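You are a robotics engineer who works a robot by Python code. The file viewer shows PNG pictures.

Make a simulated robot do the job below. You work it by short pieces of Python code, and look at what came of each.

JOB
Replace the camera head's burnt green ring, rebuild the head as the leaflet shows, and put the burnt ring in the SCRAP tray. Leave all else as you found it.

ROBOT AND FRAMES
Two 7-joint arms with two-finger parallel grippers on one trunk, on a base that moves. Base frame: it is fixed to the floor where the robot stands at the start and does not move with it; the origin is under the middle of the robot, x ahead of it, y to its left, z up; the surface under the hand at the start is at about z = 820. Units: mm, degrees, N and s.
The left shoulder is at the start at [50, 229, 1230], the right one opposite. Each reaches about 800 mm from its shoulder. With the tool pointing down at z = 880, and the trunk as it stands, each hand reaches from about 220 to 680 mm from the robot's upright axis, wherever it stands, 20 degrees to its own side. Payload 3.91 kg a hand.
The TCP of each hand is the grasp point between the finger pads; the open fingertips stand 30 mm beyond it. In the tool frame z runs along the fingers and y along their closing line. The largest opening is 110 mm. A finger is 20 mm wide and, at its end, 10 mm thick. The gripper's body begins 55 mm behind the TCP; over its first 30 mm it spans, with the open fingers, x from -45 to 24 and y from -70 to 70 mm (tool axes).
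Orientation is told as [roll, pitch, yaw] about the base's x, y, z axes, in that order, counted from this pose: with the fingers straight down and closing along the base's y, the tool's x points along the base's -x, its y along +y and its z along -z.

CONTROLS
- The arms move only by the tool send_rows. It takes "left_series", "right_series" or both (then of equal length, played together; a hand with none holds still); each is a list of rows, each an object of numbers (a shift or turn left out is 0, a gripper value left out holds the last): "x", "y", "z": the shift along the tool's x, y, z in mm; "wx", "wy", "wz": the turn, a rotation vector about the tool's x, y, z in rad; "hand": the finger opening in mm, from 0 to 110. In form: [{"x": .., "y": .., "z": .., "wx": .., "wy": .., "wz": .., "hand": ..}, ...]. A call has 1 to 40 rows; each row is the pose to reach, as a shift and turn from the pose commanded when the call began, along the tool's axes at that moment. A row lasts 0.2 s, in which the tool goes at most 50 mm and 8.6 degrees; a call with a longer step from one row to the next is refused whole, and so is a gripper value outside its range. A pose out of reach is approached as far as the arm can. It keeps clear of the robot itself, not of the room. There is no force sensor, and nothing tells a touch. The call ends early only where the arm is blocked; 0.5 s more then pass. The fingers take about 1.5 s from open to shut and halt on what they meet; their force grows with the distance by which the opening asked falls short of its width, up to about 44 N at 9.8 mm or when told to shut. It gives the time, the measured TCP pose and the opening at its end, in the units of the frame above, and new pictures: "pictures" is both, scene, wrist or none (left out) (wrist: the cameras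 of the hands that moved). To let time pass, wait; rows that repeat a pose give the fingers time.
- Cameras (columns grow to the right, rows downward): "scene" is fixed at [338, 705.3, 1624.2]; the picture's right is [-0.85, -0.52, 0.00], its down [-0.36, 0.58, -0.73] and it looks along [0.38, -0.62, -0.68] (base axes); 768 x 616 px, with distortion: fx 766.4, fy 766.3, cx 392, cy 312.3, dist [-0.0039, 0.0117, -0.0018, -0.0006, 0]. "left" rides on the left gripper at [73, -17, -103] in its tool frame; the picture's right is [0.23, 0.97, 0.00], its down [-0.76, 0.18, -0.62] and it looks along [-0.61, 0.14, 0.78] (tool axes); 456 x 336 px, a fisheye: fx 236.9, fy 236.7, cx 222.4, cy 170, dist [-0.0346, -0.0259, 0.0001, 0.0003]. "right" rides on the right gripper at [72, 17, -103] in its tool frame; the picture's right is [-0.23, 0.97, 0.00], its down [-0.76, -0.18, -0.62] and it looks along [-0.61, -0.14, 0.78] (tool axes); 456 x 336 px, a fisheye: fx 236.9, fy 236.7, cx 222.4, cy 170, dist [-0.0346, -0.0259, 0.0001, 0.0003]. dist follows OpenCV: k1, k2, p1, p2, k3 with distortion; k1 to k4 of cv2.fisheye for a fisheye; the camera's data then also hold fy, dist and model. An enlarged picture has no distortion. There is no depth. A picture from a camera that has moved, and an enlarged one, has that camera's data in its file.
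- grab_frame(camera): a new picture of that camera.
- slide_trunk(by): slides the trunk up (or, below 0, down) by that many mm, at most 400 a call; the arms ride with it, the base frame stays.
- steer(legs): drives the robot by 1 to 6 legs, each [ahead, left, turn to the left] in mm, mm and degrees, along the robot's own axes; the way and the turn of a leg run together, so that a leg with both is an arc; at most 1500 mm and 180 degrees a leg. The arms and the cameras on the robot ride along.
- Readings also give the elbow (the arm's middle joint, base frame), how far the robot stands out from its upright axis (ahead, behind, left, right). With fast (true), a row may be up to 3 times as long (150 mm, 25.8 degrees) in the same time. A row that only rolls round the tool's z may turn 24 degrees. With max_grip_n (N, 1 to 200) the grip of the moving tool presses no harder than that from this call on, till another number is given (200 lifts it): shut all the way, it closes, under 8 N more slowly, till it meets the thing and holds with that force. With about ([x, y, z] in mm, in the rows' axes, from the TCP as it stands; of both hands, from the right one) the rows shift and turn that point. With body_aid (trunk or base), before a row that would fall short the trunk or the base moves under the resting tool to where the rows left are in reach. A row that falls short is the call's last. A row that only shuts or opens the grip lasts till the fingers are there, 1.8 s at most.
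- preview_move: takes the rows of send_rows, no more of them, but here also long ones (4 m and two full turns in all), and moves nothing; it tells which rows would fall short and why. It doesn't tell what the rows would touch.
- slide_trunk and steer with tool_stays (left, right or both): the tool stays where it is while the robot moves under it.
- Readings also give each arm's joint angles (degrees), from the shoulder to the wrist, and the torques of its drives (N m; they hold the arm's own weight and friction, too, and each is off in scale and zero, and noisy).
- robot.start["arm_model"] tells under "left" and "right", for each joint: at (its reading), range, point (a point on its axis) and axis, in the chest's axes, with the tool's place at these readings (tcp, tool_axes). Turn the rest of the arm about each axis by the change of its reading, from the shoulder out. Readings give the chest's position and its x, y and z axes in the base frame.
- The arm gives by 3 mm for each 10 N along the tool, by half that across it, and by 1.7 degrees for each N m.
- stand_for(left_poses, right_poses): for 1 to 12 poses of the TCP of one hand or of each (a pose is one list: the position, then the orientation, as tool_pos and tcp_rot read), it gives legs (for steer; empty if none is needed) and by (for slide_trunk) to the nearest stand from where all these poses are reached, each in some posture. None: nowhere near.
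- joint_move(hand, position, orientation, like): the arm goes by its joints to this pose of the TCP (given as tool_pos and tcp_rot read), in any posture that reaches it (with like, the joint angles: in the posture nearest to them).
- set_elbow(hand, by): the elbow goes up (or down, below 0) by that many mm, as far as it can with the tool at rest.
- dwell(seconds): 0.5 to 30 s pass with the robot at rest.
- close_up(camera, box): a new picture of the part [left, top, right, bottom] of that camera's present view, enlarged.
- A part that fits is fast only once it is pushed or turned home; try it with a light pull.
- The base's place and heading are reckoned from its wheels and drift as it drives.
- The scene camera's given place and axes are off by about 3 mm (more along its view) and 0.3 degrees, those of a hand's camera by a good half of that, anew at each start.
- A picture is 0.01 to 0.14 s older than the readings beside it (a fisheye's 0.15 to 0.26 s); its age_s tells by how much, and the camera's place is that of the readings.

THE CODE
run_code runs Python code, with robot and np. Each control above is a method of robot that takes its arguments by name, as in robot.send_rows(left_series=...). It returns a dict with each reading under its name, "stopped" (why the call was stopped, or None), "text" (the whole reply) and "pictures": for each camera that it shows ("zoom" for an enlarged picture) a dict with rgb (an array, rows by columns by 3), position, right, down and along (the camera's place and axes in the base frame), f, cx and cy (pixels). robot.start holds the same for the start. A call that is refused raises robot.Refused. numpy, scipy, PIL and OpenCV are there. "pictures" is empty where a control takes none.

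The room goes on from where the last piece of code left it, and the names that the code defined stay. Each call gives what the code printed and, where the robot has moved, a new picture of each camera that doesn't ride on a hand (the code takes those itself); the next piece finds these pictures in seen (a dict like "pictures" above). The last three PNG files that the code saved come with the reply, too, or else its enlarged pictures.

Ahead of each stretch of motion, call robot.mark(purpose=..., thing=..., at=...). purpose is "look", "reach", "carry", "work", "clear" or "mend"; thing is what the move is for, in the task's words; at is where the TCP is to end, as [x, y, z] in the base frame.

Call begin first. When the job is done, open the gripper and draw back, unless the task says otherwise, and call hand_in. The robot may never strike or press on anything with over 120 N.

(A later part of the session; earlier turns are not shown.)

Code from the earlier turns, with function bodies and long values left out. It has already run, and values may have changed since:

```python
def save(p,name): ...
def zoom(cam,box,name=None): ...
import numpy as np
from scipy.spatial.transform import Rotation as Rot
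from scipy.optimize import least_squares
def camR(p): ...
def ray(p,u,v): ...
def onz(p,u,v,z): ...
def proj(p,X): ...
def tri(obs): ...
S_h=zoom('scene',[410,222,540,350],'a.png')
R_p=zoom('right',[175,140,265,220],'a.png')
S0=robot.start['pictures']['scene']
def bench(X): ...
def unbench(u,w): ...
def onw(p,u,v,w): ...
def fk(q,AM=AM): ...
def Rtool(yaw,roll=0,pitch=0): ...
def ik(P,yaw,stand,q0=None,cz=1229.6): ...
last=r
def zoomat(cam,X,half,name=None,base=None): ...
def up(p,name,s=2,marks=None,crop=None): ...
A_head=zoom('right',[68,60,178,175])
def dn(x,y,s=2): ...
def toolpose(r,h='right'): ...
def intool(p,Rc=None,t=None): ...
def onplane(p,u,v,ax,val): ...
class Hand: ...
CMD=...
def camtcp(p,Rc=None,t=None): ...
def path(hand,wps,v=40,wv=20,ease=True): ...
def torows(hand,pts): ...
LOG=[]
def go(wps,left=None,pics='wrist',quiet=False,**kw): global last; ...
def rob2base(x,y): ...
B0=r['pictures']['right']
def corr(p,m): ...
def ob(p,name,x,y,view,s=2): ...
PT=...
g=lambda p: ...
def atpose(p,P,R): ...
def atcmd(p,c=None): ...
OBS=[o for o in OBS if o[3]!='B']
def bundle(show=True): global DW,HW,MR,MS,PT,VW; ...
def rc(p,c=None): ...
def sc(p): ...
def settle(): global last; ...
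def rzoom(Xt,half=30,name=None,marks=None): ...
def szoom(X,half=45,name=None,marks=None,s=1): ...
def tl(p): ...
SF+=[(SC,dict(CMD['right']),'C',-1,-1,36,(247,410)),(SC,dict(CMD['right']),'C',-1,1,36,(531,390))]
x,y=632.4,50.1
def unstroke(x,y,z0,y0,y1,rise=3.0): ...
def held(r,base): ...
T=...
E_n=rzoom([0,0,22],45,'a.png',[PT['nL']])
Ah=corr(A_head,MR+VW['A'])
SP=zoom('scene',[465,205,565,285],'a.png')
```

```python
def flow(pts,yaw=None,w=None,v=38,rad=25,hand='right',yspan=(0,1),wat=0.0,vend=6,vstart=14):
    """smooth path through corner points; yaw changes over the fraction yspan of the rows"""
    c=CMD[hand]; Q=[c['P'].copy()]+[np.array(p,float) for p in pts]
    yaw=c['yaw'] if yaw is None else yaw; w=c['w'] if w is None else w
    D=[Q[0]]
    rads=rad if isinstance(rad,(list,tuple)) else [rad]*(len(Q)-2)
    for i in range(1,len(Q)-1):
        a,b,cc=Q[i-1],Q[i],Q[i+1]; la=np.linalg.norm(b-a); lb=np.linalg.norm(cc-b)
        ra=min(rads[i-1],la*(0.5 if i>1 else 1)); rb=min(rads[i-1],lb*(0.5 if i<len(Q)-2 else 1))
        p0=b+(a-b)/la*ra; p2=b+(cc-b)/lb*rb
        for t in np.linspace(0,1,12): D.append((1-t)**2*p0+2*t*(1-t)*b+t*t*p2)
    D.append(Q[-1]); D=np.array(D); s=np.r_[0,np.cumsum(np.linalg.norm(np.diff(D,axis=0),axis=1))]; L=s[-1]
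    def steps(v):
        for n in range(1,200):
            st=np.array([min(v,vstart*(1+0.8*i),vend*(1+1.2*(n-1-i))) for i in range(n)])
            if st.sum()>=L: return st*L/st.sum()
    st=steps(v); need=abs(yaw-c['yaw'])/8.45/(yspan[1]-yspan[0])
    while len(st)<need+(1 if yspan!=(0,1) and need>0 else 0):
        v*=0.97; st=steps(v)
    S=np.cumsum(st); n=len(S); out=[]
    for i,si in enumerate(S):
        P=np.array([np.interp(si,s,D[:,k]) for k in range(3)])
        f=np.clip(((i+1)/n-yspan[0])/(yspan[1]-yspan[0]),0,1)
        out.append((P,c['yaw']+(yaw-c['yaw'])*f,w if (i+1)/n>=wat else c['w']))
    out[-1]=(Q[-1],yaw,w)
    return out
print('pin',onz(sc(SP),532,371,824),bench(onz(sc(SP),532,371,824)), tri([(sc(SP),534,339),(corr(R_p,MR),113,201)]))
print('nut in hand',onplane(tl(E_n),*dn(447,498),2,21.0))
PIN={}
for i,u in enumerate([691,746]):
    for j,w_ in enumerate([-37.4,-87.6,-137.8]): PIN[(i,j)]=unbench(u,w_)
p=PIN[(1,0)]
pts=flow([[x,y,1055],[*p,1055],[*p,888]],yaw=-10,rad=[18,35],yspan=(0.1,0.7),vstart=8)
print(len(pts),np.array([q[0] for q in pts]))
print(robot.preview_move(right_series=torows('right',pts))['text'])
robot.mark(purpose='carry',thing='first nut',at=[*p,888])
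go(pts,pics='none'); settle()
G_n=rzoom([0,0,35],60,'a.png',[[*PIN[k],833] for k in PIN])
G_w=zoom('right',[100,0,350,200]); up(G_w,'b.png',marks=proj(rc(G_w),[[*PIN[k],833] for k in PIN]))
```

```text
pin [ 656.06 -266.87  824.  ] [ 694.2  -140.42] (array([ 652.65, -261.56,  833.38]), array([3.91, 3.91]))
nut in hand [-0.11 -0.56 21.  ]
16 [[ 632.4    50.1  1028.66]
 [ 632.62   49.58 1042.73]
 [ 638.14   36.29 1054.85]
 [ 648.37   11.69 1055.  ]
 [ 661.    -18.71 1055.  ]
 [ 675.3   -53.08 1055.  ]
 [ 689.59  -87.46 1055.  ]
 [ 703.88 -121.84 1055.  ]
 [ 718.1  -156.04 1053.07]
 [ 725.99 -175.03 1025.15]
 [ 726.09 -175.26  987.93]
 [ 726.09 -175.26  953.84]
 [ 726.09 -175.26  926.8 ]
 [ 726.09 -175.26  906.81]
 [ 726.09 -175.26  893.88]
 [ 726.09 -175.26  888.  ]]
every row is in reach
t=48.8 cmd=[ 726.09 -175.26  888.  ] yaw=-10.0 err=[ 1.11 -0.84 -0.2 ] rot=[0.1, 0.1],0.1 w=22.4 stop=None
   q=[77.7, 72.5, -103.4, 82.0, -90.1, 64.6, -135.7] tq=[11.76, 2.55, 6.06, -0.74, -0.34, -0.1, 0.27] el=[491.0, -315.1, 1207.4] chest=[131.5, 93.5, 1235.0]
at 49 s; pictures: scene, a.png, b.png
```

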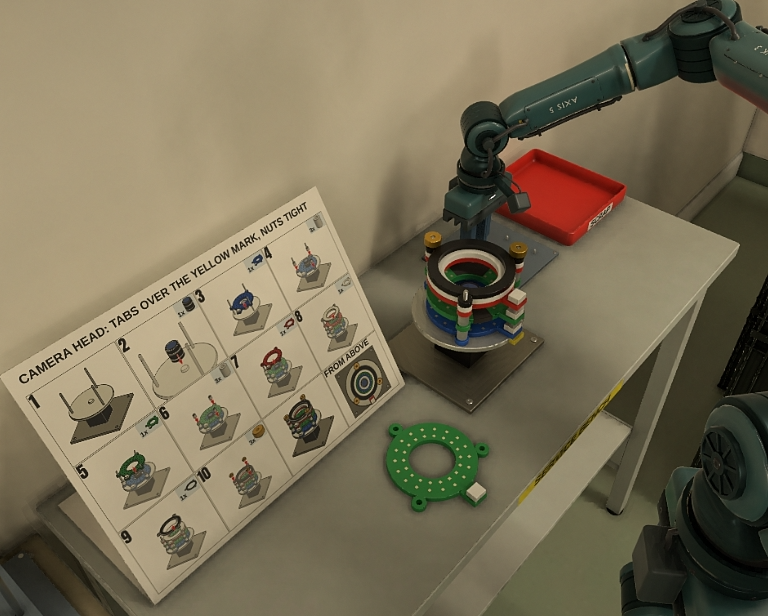

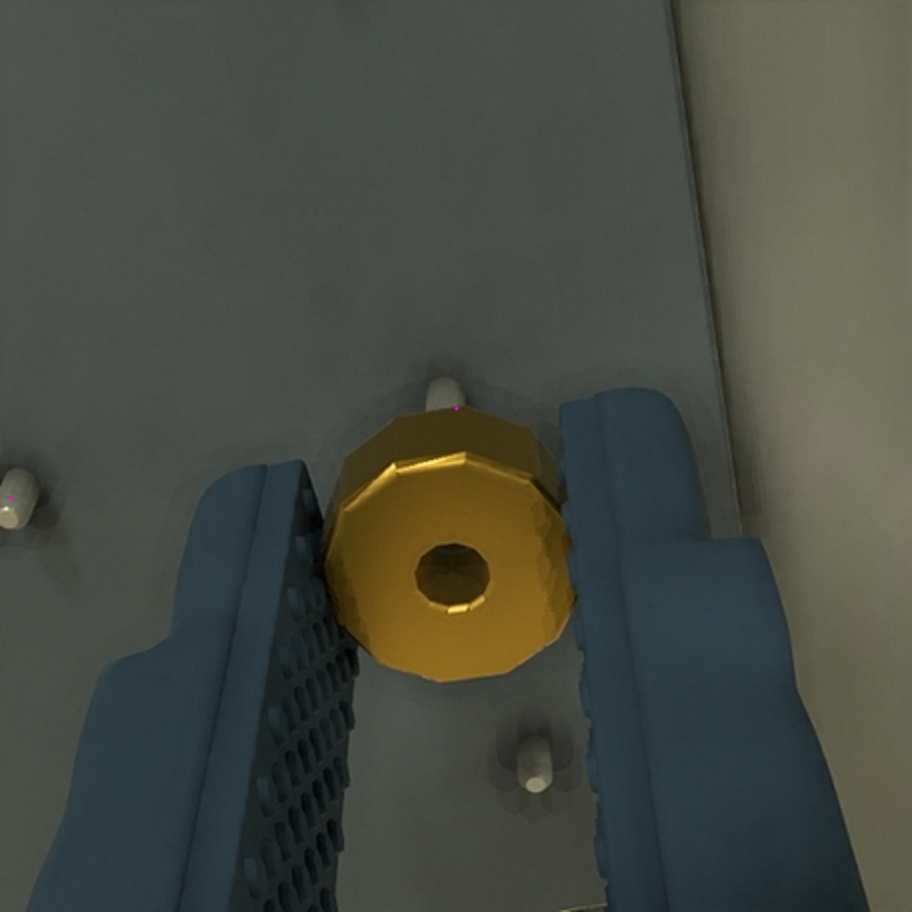

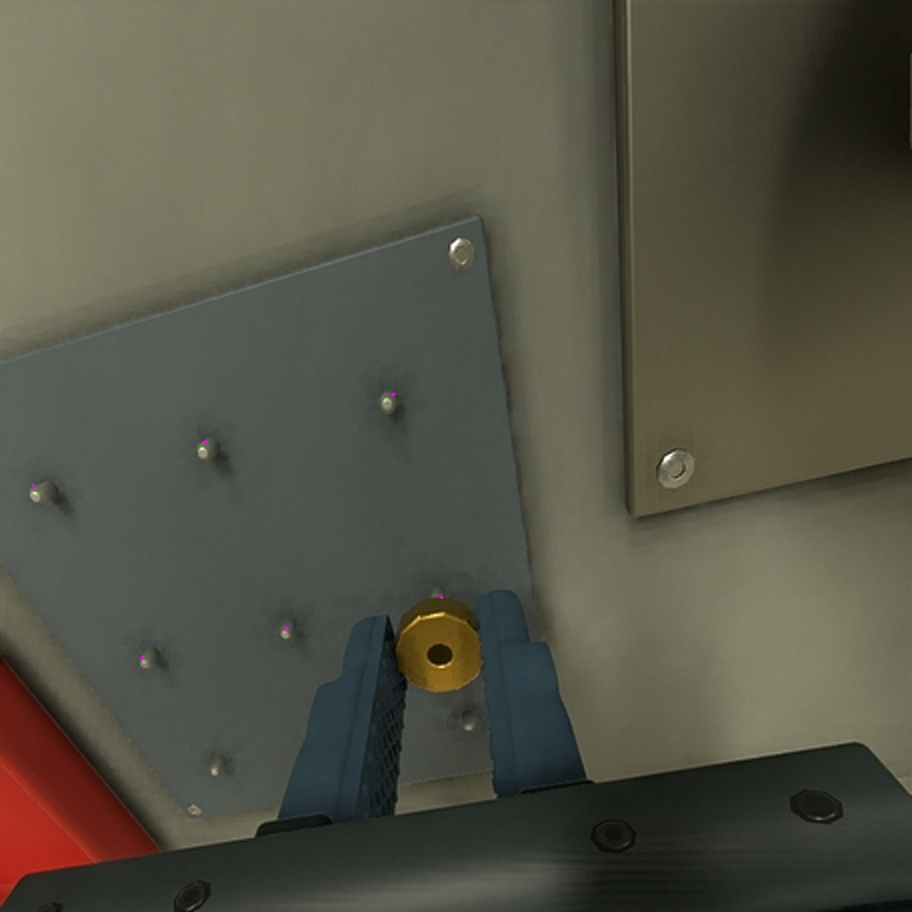

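```python
for n,q in {'p00':(388,403),'p01':(204,451),'p02':(38,493),'p11':(286,632),'p12':(146,661)}.items(): ob(atcmd(G_w),n,*q,'G')
ob(atcmd(G_n),'p11',9,517,'G'); ob(atcmd(G_n),'p20',535,785,'G')
for n,q in {'p01':(14,309),'p00':(188,367),'p11':(36,466),'p10':(199,518),'p21':(56,590),'p20':(206,635)}.items():
    if n not in('p10','p21'): ob(A_head,n,*q,'A')
ob(SP,'p02',534,340,'S',1); ob(S_h,'p12',538,68,'S',1)
for n in ['p00','p01','p02','p11','p12','p20']: PT[n]=[*unbench([691,746,796][int(n[1])],[-37.4,-87.6,-137.8][int(n[2])]),832]
bundle()
for n in ['p00','p01','p02','p11','p12','p20']: print(n,bench(PT[n]))
print('pin base',tri([(sc(SP),532,369),(corr(atcmd(G_w),MR+VW['G']),*dn(46,491))]))
```

```text
e1 A 0.42
tbn A 0.6
tbr A 0.34
e1 S 0.36
tbn S 0.36
tbr S 0.36
tbn B 0.38
p11 G 0.43
p11 G 0.41
f -1 -1 44 0.51
sf 0.3
sf 0.18
sf 0.11
sf 0.23
cost 55.271683397623214 MR [-0.06 -0.04  0.08 -0.07  0.   -2.38] MS [ 0.2  -0.21 -0.27 -2.42 -3.33  3.58] 9.673490673331328 0.5930855462136796
{'A': array([ 0.07,  0.02,  0.03, -1.57, -0.26, -1.27]), 'B': array([ 0.05,  0.05, -0.1 , -0.05,  0.3 ,  0.45]), 'C': array([-0.04,  0.06, -0.02, -0.08, -0.18, -0.37]), 'G': array([-0.03, -0.05,  0.14, -0.07, -0.04,  0.06])}
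e0 [662.65 167.49 827.22]
e1 [552.27 137.44 826.95]
e2 [581.48 247.96 827.  ]
nF [719.71 -23.   993.47]
nL [632.21  50.54 993.56]
nR [612.32 -62.03 993.55]
p00 [ 673.27 -167.58  831.46]
p01 [ 664.58 -216.65  832.04]
p02 [ 655.6 -263.9  833.8]
p11 [ 718.14 -225.37  833.66]
p12 [ 709.69 -274.46  832.31]
p20 [ 777.6  -186.21  831.59]
scr [574.59 -76.8  828.2 ]
tbn [528.36 201.94 834.17]
tbr [582.79   0.76 971.98]
p00 [692.68 -39.66]
p01 [693.25 -89.49]
p02 [ 693.2  -137.59]
p11 [747.5  -88.12]
p12 [ 748.31 -137.92]
p20 [798.65 -38.59]
pin base (array([ 656.41, -269.79,  821.73]), array([0.49, 0.49]))
at 49 s; pictures: none, as the robot has not moved
```

```python
OBS=[o for o in OBS if not(o[3]=='A' and o[1][0]=='p')]
OBS=[o for o in OBS if o[1] not in('p00','p01','p11','p20')]
bundle(False)
for z in [831.5,832.5]:
    print(z,[bench(onz(rc(G_w),*dn(*q),z)) for q in [(388,403),(204,451),(38,493),(286,632),(146,661),(215,769)]],[bench(onz(rc(G_n),*dn(*q),z)) for q in [(9,517),(535,785)]])
G2=zoom('right',[190,85,260,155]); up(G2,'a.png')
G3=zoom('right',[185,10,235,60]); up(G3,'b.png')
print(proj(rc(B0),[*unbench(692.7,-39),832]))
```

```text
cost 42.17029776053422 MR [ 0.   -0.05 -0.01 -0.16 -0.13 -2.38] MS [ 0.25 -0.2  -0.25 -2.22 -3.82  3.05] 9.690609606499905 0.5945907861883846
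{'A': array([-0.12, -0.07,  0.01, -2.25,  0.39, -0.96]), 'B': array([ 0.06,  0.03, -0.07,  0.02,  0.26,  0.59]), 'C': array([-0.03,  0.04,  0.  ,  0.  , -0.19, -0.21]), 'G': array([ 0.04,  0.01,  0.04, -0.04,  0.23, -0.05])}
e0 [662.27 167.74 827.07]
e1 [551.88 137.73 826.87]
e2 [581.12 248.26 826.94]
nF [719.52 -22.95 993.23]
nL [632.03  50.61 993.38]
nR [612.11 -61.94 993.33]
p02 [ 655.7  -264.85  832.58]
p12 [ 710.52 -276.76  829.9 ]
scr [574.03 -76.13 828.48]
tbn [527.98 202.23 834.18]
tbr [582.57   0.87 971.87]
831.5 [array([692.91, -39.37]), array([693.28, -89.51]), array([ 693.33, -138.88]), array([748.05, -88.84]), array([ 748.33, -138.53]), array([ 798.24, -138.38])] [array([748.94, -89.28]), array([799.14, -38.79])]
832.5 [array([692.78, -39.26]), array([693.15, -89.09]), array([ 693.2 , -138.15]), array([747.58, -88.42]), array([ 747.86, -137.81]), array([ 797.46, -137.65])] [array([748.46, -88.86]), array([798.35, -38.68])]
[[202.43  47.5 ]]
at 49 s; pictures: a.png, b.png
```

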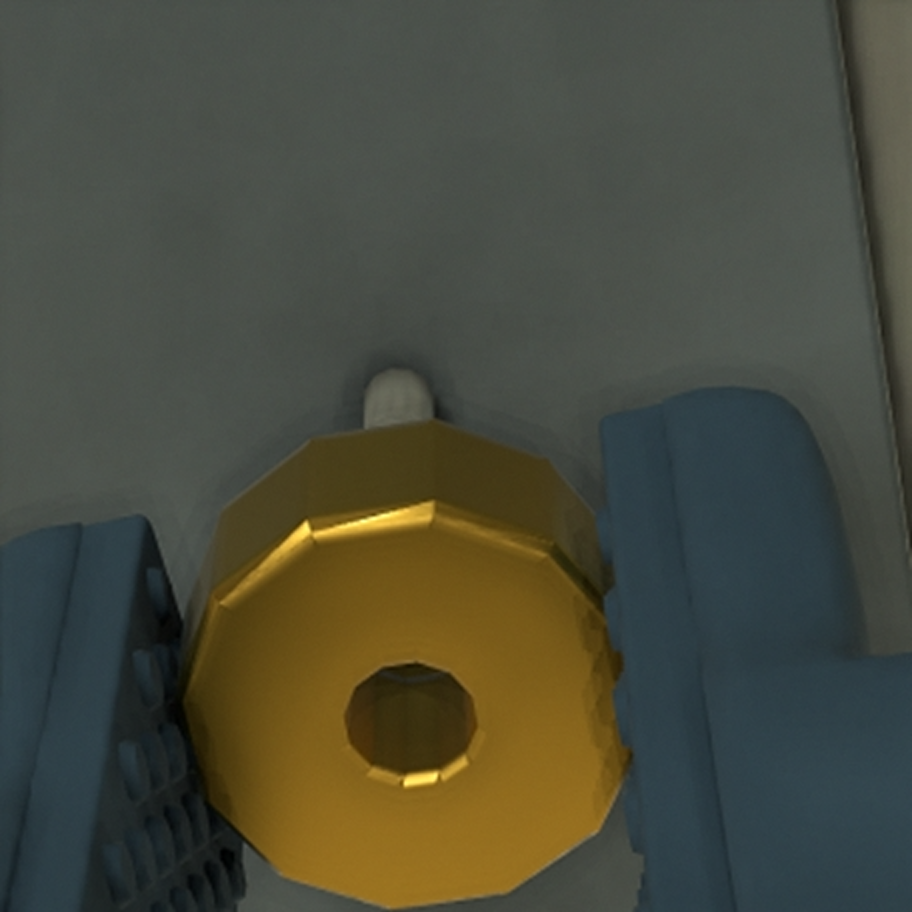

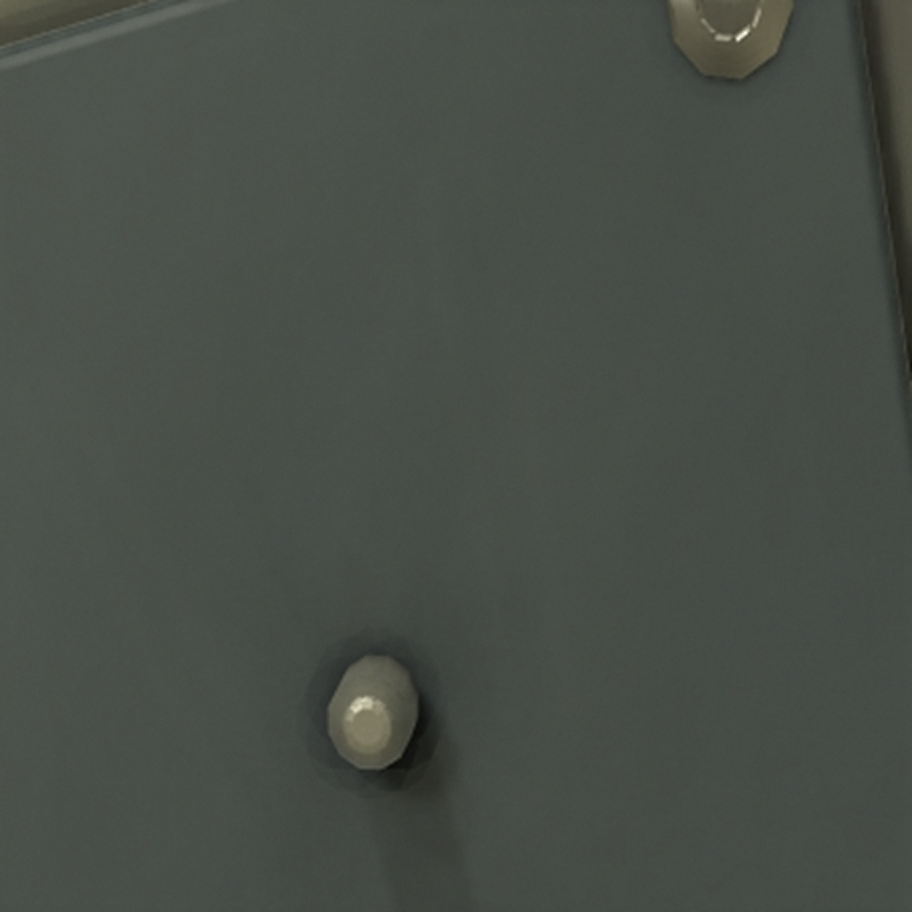

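```python
for z in [821,823]:
    a=onz(rc(G2),*dn(399,368),z); print(z,bench(a), np.linalg.norm(onz(rc(G2),*dn(364,410),z+2)-onz(rc(G2),*dn(434,410),z+2)))
print(bench(onz(rc(G3),*dn(368,724),831)))
SPo=szoom(PT['nL']-[0,0,20],35,'a.png',[PT['nL']-[0,0,k] for k in (0,10,13.3)])
SR=szoom(PT['nR']-[0,0,20],35,'b.png',[PT['nR']])
SF_=szoom(PT['nF']-[0,0,20],35,'c.png',[PT['nF']])
```

```text
821 [747.72 -38.9 ] 4.444681500094398
823 [746.85 -38.69] 4.392324193510862
[693.15 -39.65]
at 49 s; pictures: a.png, b.png, c.png
```

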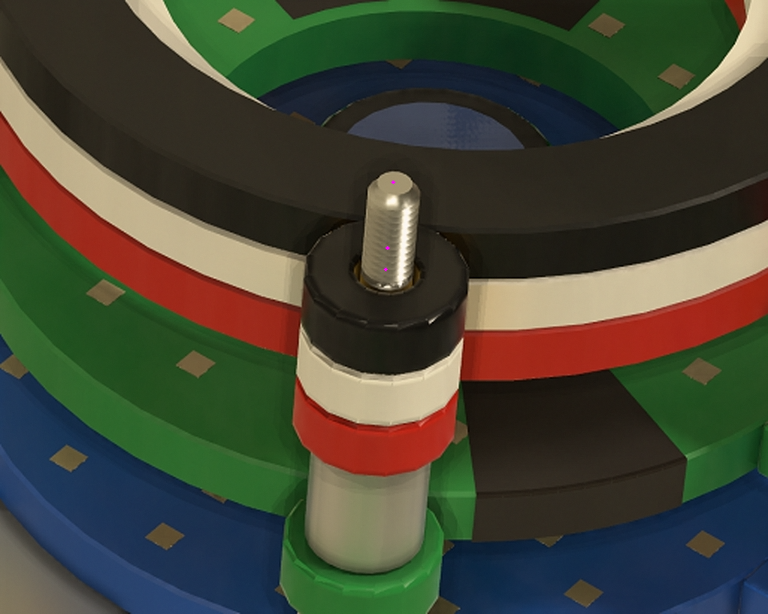

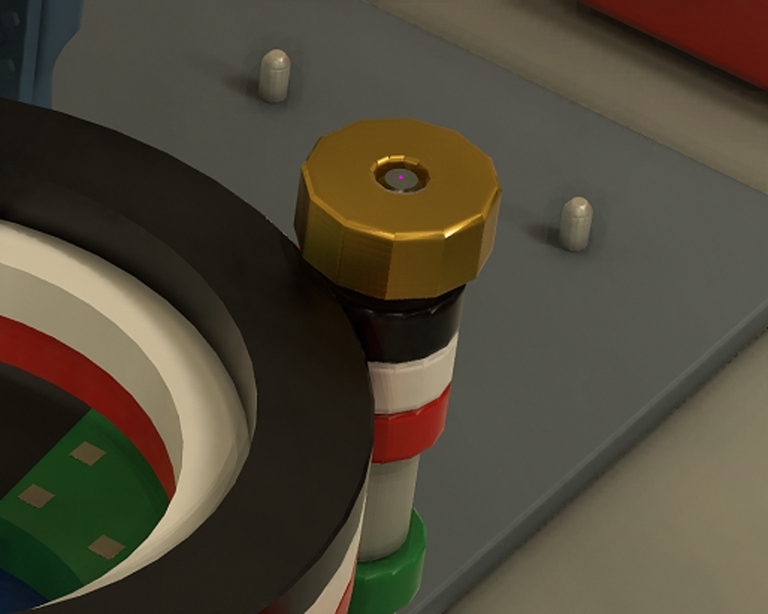

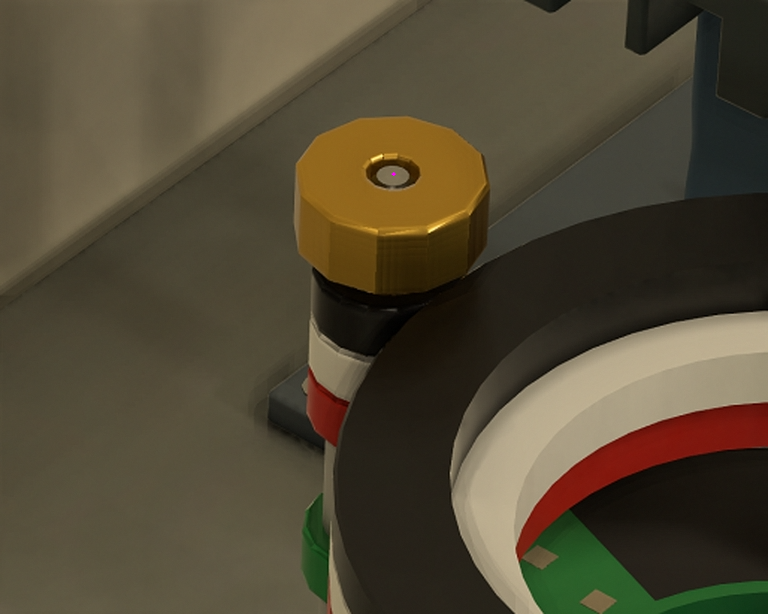

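```python
for i,u in enumerate([693.2,748.5]):
    for j,w_ in enumerate([-39.3,-89.3,-139.2]): PIN[(i,j)]=unbench(u,w_)
p=PIN[(1,0)]+[0,0.55]
robot.mark(purpose='carry',thing='first nut',at=[*p,854.5])
go([dict(P=[*p,870],n=1),dict(P=[*p,862],n=1),dict(P=[*p,854.5],n=2)],pics='none'); settle()
print(last['right_tool_pos'],last['right_joint torques'])
H_n=rzoom([0,0,22],45,'a.png',[[*PIN[(1,0)],831]])
H_w=zoom('right',[100,0,350,200]); up(H_w,'b.png',marks=proj(rc(H_w),[[*PIN[k],831] for k in PIN]))
```

```text
t=50.4 cmd=[ 728.19 -177.04  854.5 ] yaw=-10.0 err=[0.31 1.34 4.4 ] rot=[0.0, 0.0],0.0 w=22.4 stop=None
   q=[73.9, 69.6, -103.8, 77.6, -89.4, 60.6, -137.0] tq=[9.41, 1.48, 3.29, -0.65, -0.44, -0.83, 0.35] el=[500.0, -305.3, 1198.1] chest=[131.3, 93.2, 1235.8]
[728.5, -175.7, 858.9] [9.07, 1.4, 3.58, -0.76, -0.37, -0.82, 0.3]
at 51 s; pictures: scene, a.png, b.png
```

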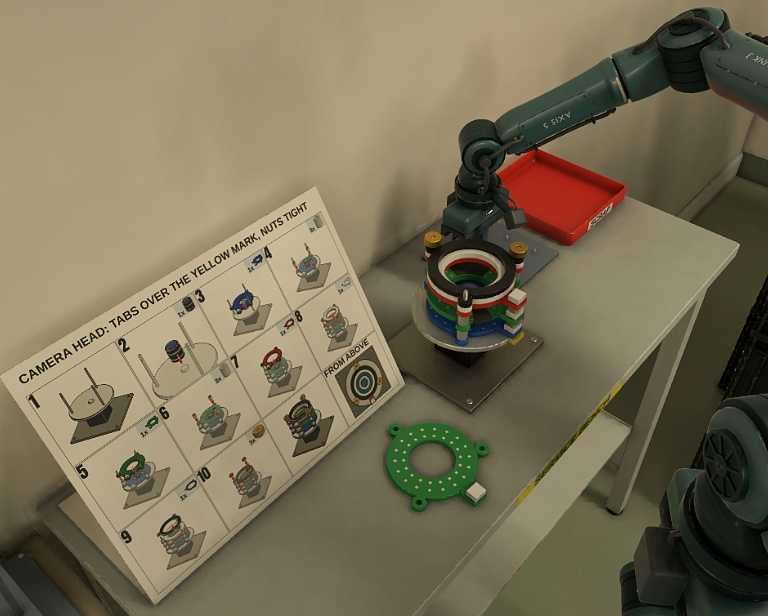

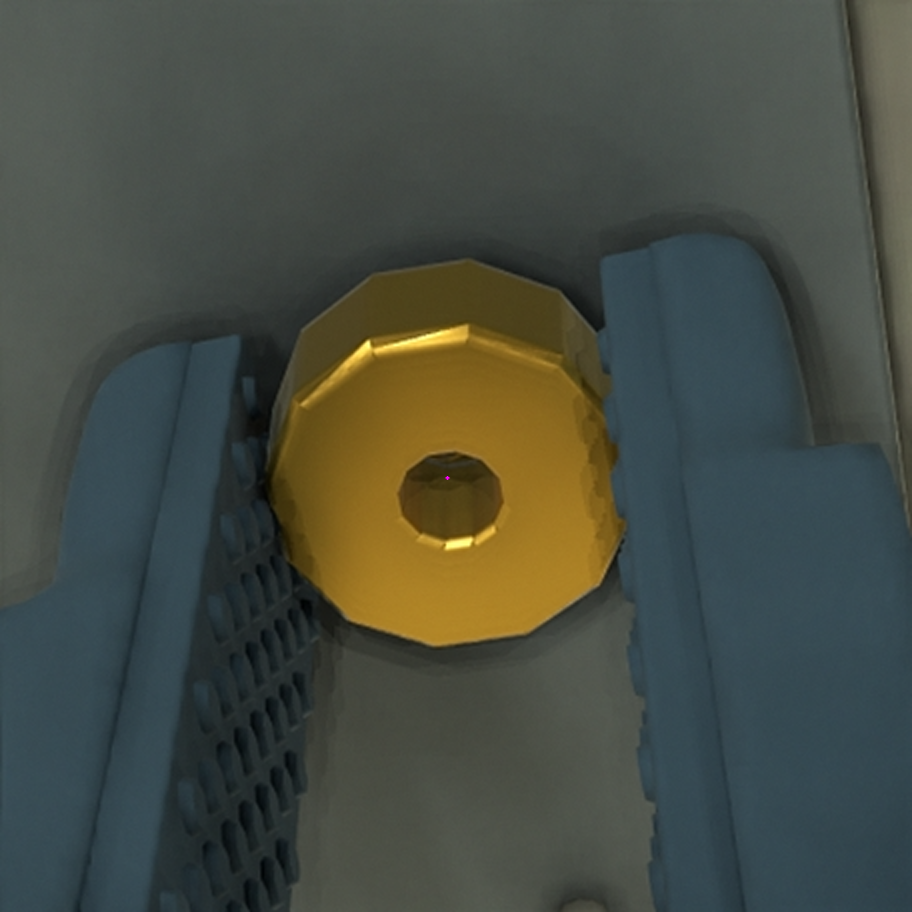

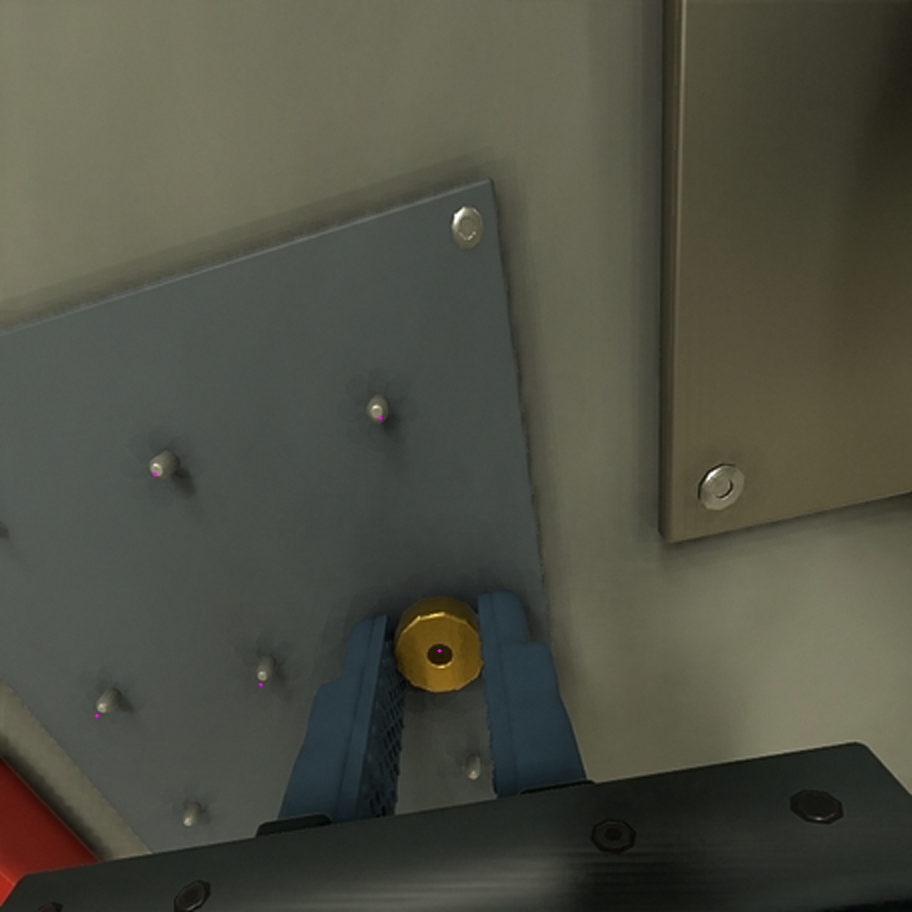

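```python
def locate(obs,c=None,sig=(3,0.3)):
    """obs: list (pic, X, (x,y) upscaled). returns actual TCP and rotation relative to commanded"""
    c=c or CMD['right']; R0_=Rtool(c['yaw'])
    D=[(tl(p)['position'],ray(tl(p),*dn(*q)),np.array(X,float)) for p,X,q in obs]
    def f(x):
        R=Rot.from_rotvec(np.radians(x[3:])).as_matrix()@R0_; P=c['P']+x[:3]
        return np.r_[np.concatenate([np.cross(R@d,X-P-R@o) for o,d,X in D])/0.15,x[:3]/sig[0],x[3:]/sig[1]]
    s=least_squares(f,np.zeros(6)); print('offset',s.x[:3],'rot',s.x[3:],'res',np.linalg.norm(s.fun[:-6].reshape(-1,3),axis=1)*0.15)
    return c['P']+s.x[:3],Rot.from_rotvec(np.radians(s.x[3:])).as_matrix()@R0_
Gp={n:onz(rc(G_w,LOG[-2][0]),*dn(*q),831) for n,q in {'p00':(388,403),'p01':(204,451),'p11':(286,632),'p12':(146,661),'p20':(469,725),'p22':(215,769)}.items()}
print({n:bench(v) for n,v in Gp.items()})
P,R=locate([(H_w,Gp[n],q) for n,q in {'p00':(376,410),'p01':(157,468),'p11':(263,677),'p12':(102,707),'p20':(473,774),'p22':(189,818)}.items()])
nh=onplane(tl(H_n),*dn(450,498),2,21.0); print(nh,P+R@nh,bench(P+R@nh))
Hz=rzoom([0,0,22],14,'a.png')
```

```text
{'p00': array([692.97, -39.43]), 'p01': array([693.34, -89.73]), 'p11': array([748.29, -89.05]), 'p12': array([ 748.57, -138.9 ]), 'p20': array([798.31, -38.44]), 'p22': array([ 798.63, -138.74])}
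offset [0.32 0.59 3.72] rot [-0.45 -0.51 -0.15] res [0.34 0.4  0.7  0.38 0.3  0.52]
[-0.19 -0.35 21.  ] [ 728.81 -177.    837.23] [749.  -38.6]
at 51 s; pictures: a.png
```

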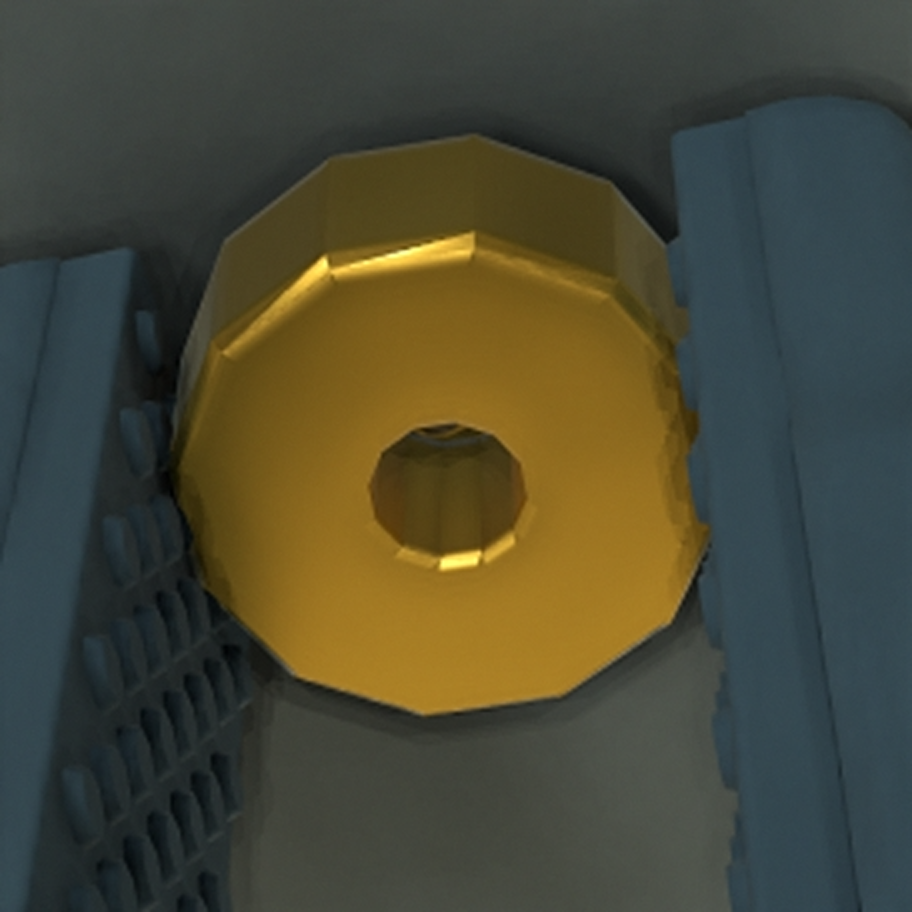

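```python
def flats(p,C,vs):
    V=np.array([onz(p,*v,C[2]-0.3) for v in vs])-C; a=np.arctan2(V[:,1],V[:,0])
    m=np.degrees(np.angle(np.exp(12j*a).mean()))/12; print(np.hypot(V[:,0],V[:,1]),np.degrees(a)%30); return (m+15)%30
fF=flats(sc(SF_),PT['nF'],[(376,233),(426,231),(470,212),(330,216)]); fR=flats(sc(SR),PT['nR'],[(342,228),(393,238),(445,235),(485,212)])
print(fF,fR)
PARK={'nL':dict(P=np.array([*p,858.3]),yaw=-10.)}
def near(a,target): return a+30*np.round((target-a)/30)
yF=near(fF,-277); print(yF)
X=PT['nF']; x,y=X[0]+0.2,X[1]-0.3
robot.mark(purpose='clear',thing='first nut',at=[*p,858.5])
go([dict(P=[*p,857.5],w=36,n=1),dict(n=1)],pics='none',quiet=True)
pts=flow([[*p,1050],[x,y,1050],[x,y,1032]],yaw=yF,rad=[30,12],yspan=(0.0,1.0),vstart=14)
print(len(pts),[(np.round(q[0]),round(q[1])) for q in pts[::3]])
```

```text
[11.6  11.51 11.59 11.29] [18.74 19.3  22.72 16.31]
[12.4  11.52 11.48 11.34] [20.57 20.13 21.91 27.03]
4.236613892662598 7.244312581984388
-265.7633861073374
31 [(array([ 728., -177.,  869.]), -18), (array([ 728., -177.,  903.]), -43), (array([ 728., -177.,  937.]), -68), (array([ 728., -177.,  972.]), -93), (array([ 728., -177., 1006.]), -117), (array([ 728., -172., 1039.]), -142), (array([ 726., -141., 1050.]), -167), (array([ 724., -107., 1050.]), -192), (array([ 722.,  -73., 1050.]), -216), (array([ 721.,  -39., 1050.]), -241), (array([ 720.,  -23., 1032.]), -266)]
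at 52 s; pictures: scene
```

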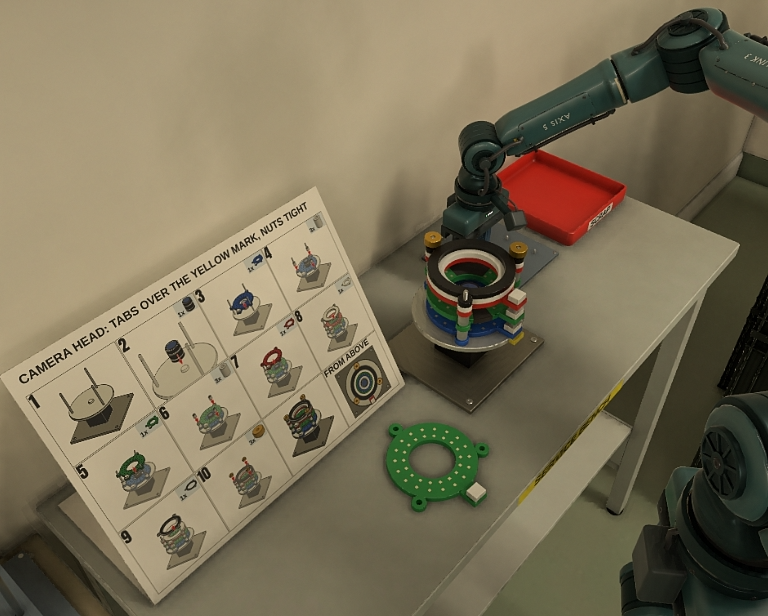

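```python
yF=-263.3
pts=flow([[*p,985],],vend=38,vstart=16)
c0=dict(CMD['right']); CMD['right']=dict(P=pts[-1][0],yaw=c0['yaw'],w=c0['w'])
pts+=flow([[*p,1050],[x,y,1050],[x,y,1014.4]],yaw=yF,rad=[40,14],vend=5); CMD['right']=c0
print(len(pts))
robot.mark(purpose='reach',thing='second nut',at=[x,y,1014.4])
go(pts,pics='none'); settle()
I_n=rzoom([0,0,22],45,'a.png',[PT['nF']])
print(onplane(tl(I_n),*proj(rc(I_n),PT['nF'])[0],2,21))
SI=szoom(PT['nF'],40,'b.png',[PT['nF']])
print(last['right_joint torques'])
```

```text
35
t=59.3 cmd=[ 719.72  -23.25 1014.4 ] yaw=-263.3 err=[ 1.68  0.45 -0.4 ] rot=[-0.1, 0.2],0.1 w=36.5 stop=None
   q=[94.0, 60.0, -100.3, 91.6, -88.4, 83.2, 139.2] tq=[13.92, -0.74, 6.53, -1.17, -0.36, -0.09, 0.24] el=[538.3, -258.1, 1240.7] chest=[131.3, 92.6, 1230.8]
[-0.22  0.19 21.  ]
[14.23, -1.25, 6.41, -0.85, -0.39, -0.15, 0.25]
at 60 s; pictures: scene, a.png, b.png
```

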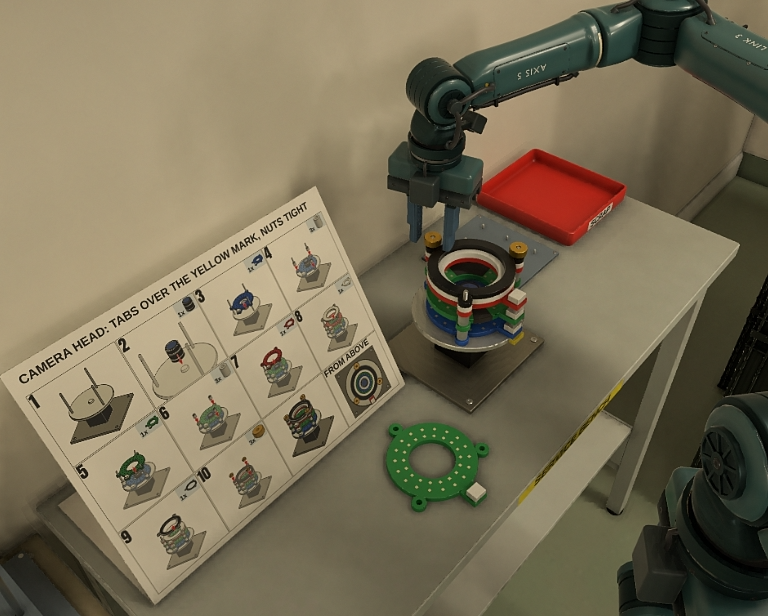

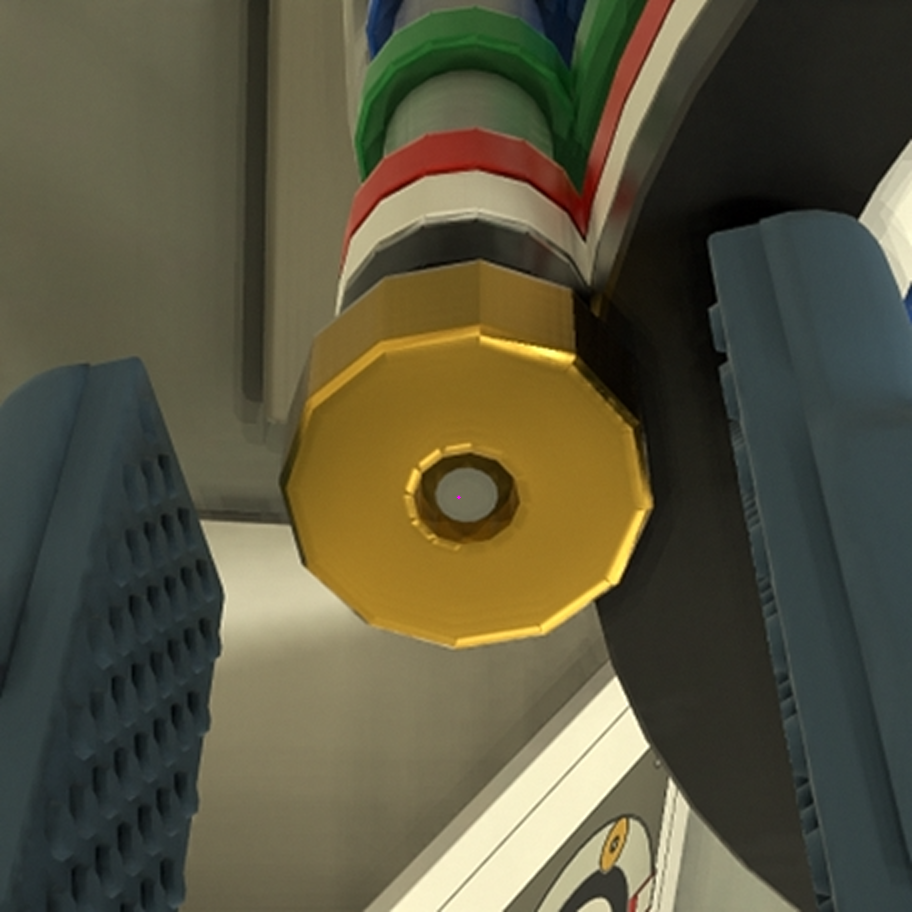

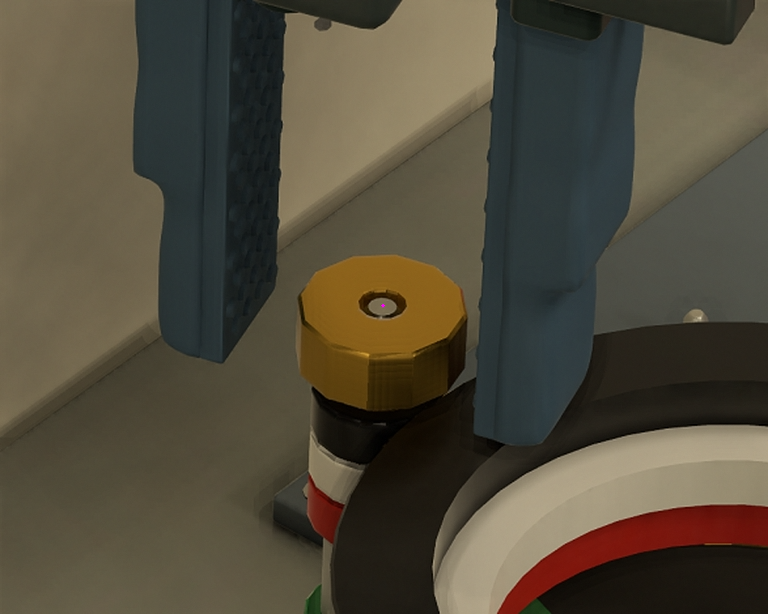

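```python
ob(atcmd(I_n),'nF',467,494,'I')
SF+=[(SI,dict(CMD['right']),'I',-1,-1,36,(222,362)),(SI,dict(CMD['right']),'I',-1,1,36,(474,437))]
def unscrew(x,y,z,y1,base):
    T=y1-CMD['right']['yaw']
    r=go([dict(w=0,n=1),dict(P=[x,y,z+T/360],yaw=y1,wv=23.6)],pics='none')
    for k in range(5):
        if r['stopped']: break
        pull=2.2 if T+330>1200 else 0
        r=unstroke(x,y,z+T/360,y1-330,y1,330/360+pull); T+=330
        h=held(r,base); print(T,np.round(h,2))
        if pull and h[0]+h[1]<2: break
    return T
x-=0.3
robot.mark(purpose='work',thing='second nut',at=[x,y,1021])
T=unscrew(x,y,1014.4,40.7,(14.1,6.5)); settle()
J_n=rzoom([0,0,22],45,'a.png',[PT['nF']])
SJ=szoom(PT['nF'],40,'b.png',[PT['nF']])
```

```text
t=63.3 cmd=[ 719.42  -23.25 1015.24] yaw=40.7 err=[ 1.98  0.35 -0.14] rot=[0.0, -0.1],0.2 w=21.2 stop=None
   q=[91.3, 60.4, -97.1, 91.8, -89.6, 83.8, -164.9] tq=[15.34, 0.11, 7.51, -0.73, -0.53, 0.37, 0.24] el=[538.8, -257.8, 1237.8] chest=[132.8, 94.1, 1234.1]
t=71.0 cmd=[ 719.42  -23.25 1016.16] yaw=40.7 err=[ 0.68  0.45 -0.16] rot=[-0.1, 0.2],0.1 w=22.4 stop=None
   q=[92.4, 60.3, -97.8, 91.7, -89.0, 84.5, -164.9] tq=[14.55, 0.05, 6.97, -1.83, -1.05, -0.36, 0.25] el=[537.9, -258.0, 1240.4] chest=[132.7, 93.7, 1231.6]
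634.0 [0.45 0.47]
t=78.7 cmd=[ 719.42  -23.25 1017.08] yaw=40.7 err=[ 0.58 -0.65  0.42] rot=[0.1, 0.1],0.5 w=22.3 stop=None
   q=[91.3, 60.3, -97.0, 91.5, -89.4, 84.3, -165.3] tq=[12.84, -0.5, 6.26, -1.09, -0.45, -0.52, 0.23] el=[536.0, -261.4, 1240.7] chest=[131.1, 92.4, 1237.6]
964.0 [-1.26 -0.24]
t=86.4 cmd=[ 719.42  -23.25 1020.19] yaw=40.7 err=[ 0.88  0.65 -0.89] rot=[-0.1, 0.0],0.0 w=21.1 stop=None
   q=[91.1, 60.4, -96.3, 91.8, -89.7, 84.5, -164.7] tq=[16.23, 0.15, 8.35, -1.14, -0.6, -0.16, 0.3] el=[535.5, -259.5, 1238.8] chest=[132.2, 93.3, 1237.3]
1294.0 [2.13 1.85]
t=94.1 cmd=[ 719.42  -23.25 1021.11] yaw=40.7 err=[0.28 0.75 0.59] rot=[0.0, -0.1],0.1 w=22.7 stop=None
   q=[91.9, 60.5, -96.8, 92.0, -89.3, 84.6, -164.8] tq=[13.74, -0.46, 6.82, -1.04, -0.39, -0.18, 0.29] el=[535.5, -259.5, 1238.8] chest=[132.9, 93.0, 1236.3]
1624.0 [-0.36  0.32]
at 95 s; pictures: scene, a.png, b.png
```

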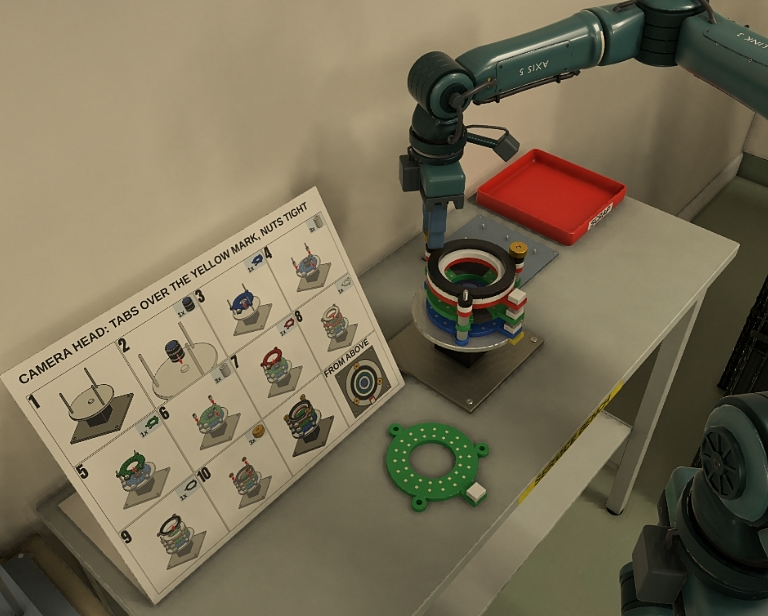

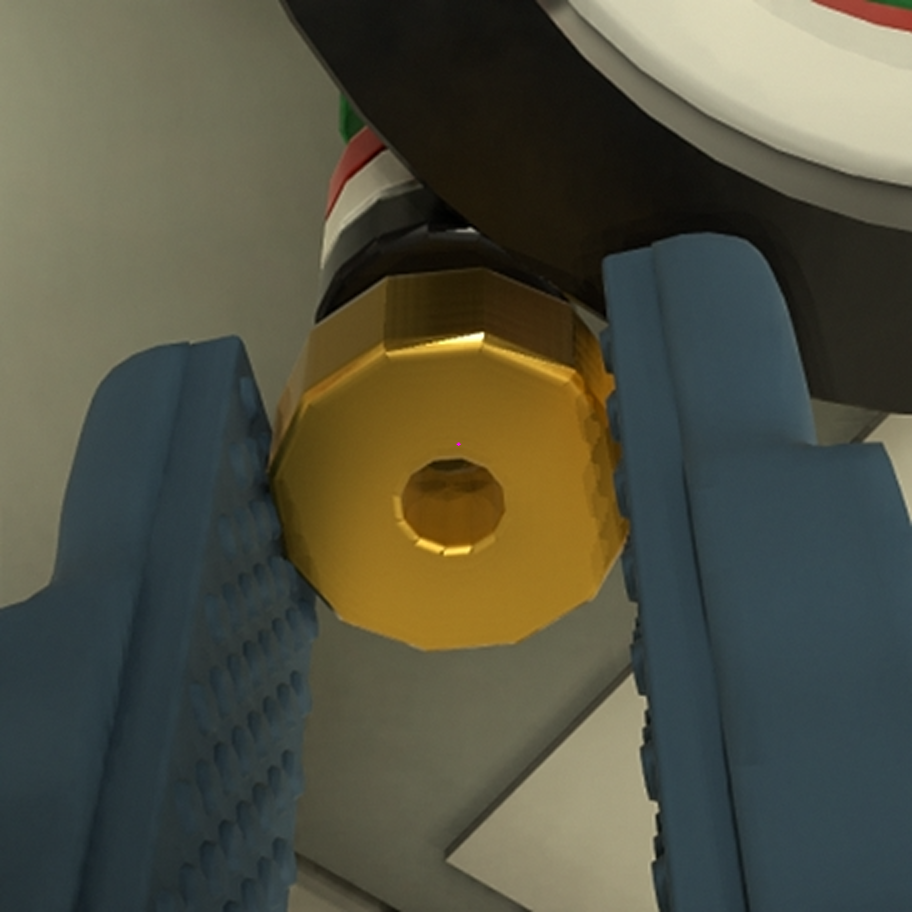

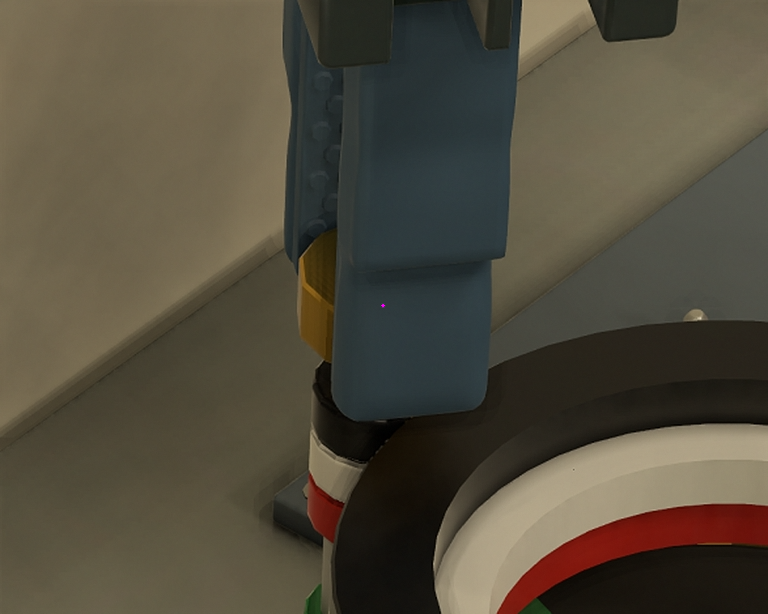

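```python
def parknut(name,pin,hole):
    nh=onplane(tl(J_n),*dn(*hole),2,21.0); print('in hand',nh)
    p=PIN[pin]-(Rtool(-10)@nh)[:2]; P0=CMD['right']['P']
    pts=flow([[P0[0],P0[1],1058],[*p,1058],[*p,858.0]],yaw=-10,rad=[18,35],yspan=(0.1,0.7),vstart=8,vend=3)
    robot.mark(purpose='carry',thing=name,at=[*p,858])
    go(pts,pics='none'); settle(); print(last['right_tool_pos'],last['right_joint torques'])
    return p
p=parknut('second nut',(1,1),(451,505))
Hz=rzoom([0,0,22],45,'a.png',[[*PIN[(1,1)],831]])
PARK['nF']=dict(P=np.array([*p,858.3]),yaw=-10.)
```

```text
in hand [-0.71 -0.41 21.  ]
t=98.5 cmd=[ 718.28 -226.19  858.  ] yaw=-10.0 err=[ 0.62 -1.91  1.8 ] rot=[-0.2, -0.2],-0.1 w=22.7 stop=None
   q=[77.1, 74.9, -109.0, 77.3, -86.3, 58.7, -143.3] tq=[9.38, 1.5, 4.7, -1.67, -0.42, -0.52, 0.27] el=[480.2, -323.3, 1202.3] chest=[131.2, 92.5, 1234.3]
[718.9, -228.1, 859.8] [10.04, 2.02, 4.65, -1.16, -0.41, -0.35, 0.29]
at 99 s; pictures: scene, a.png
```

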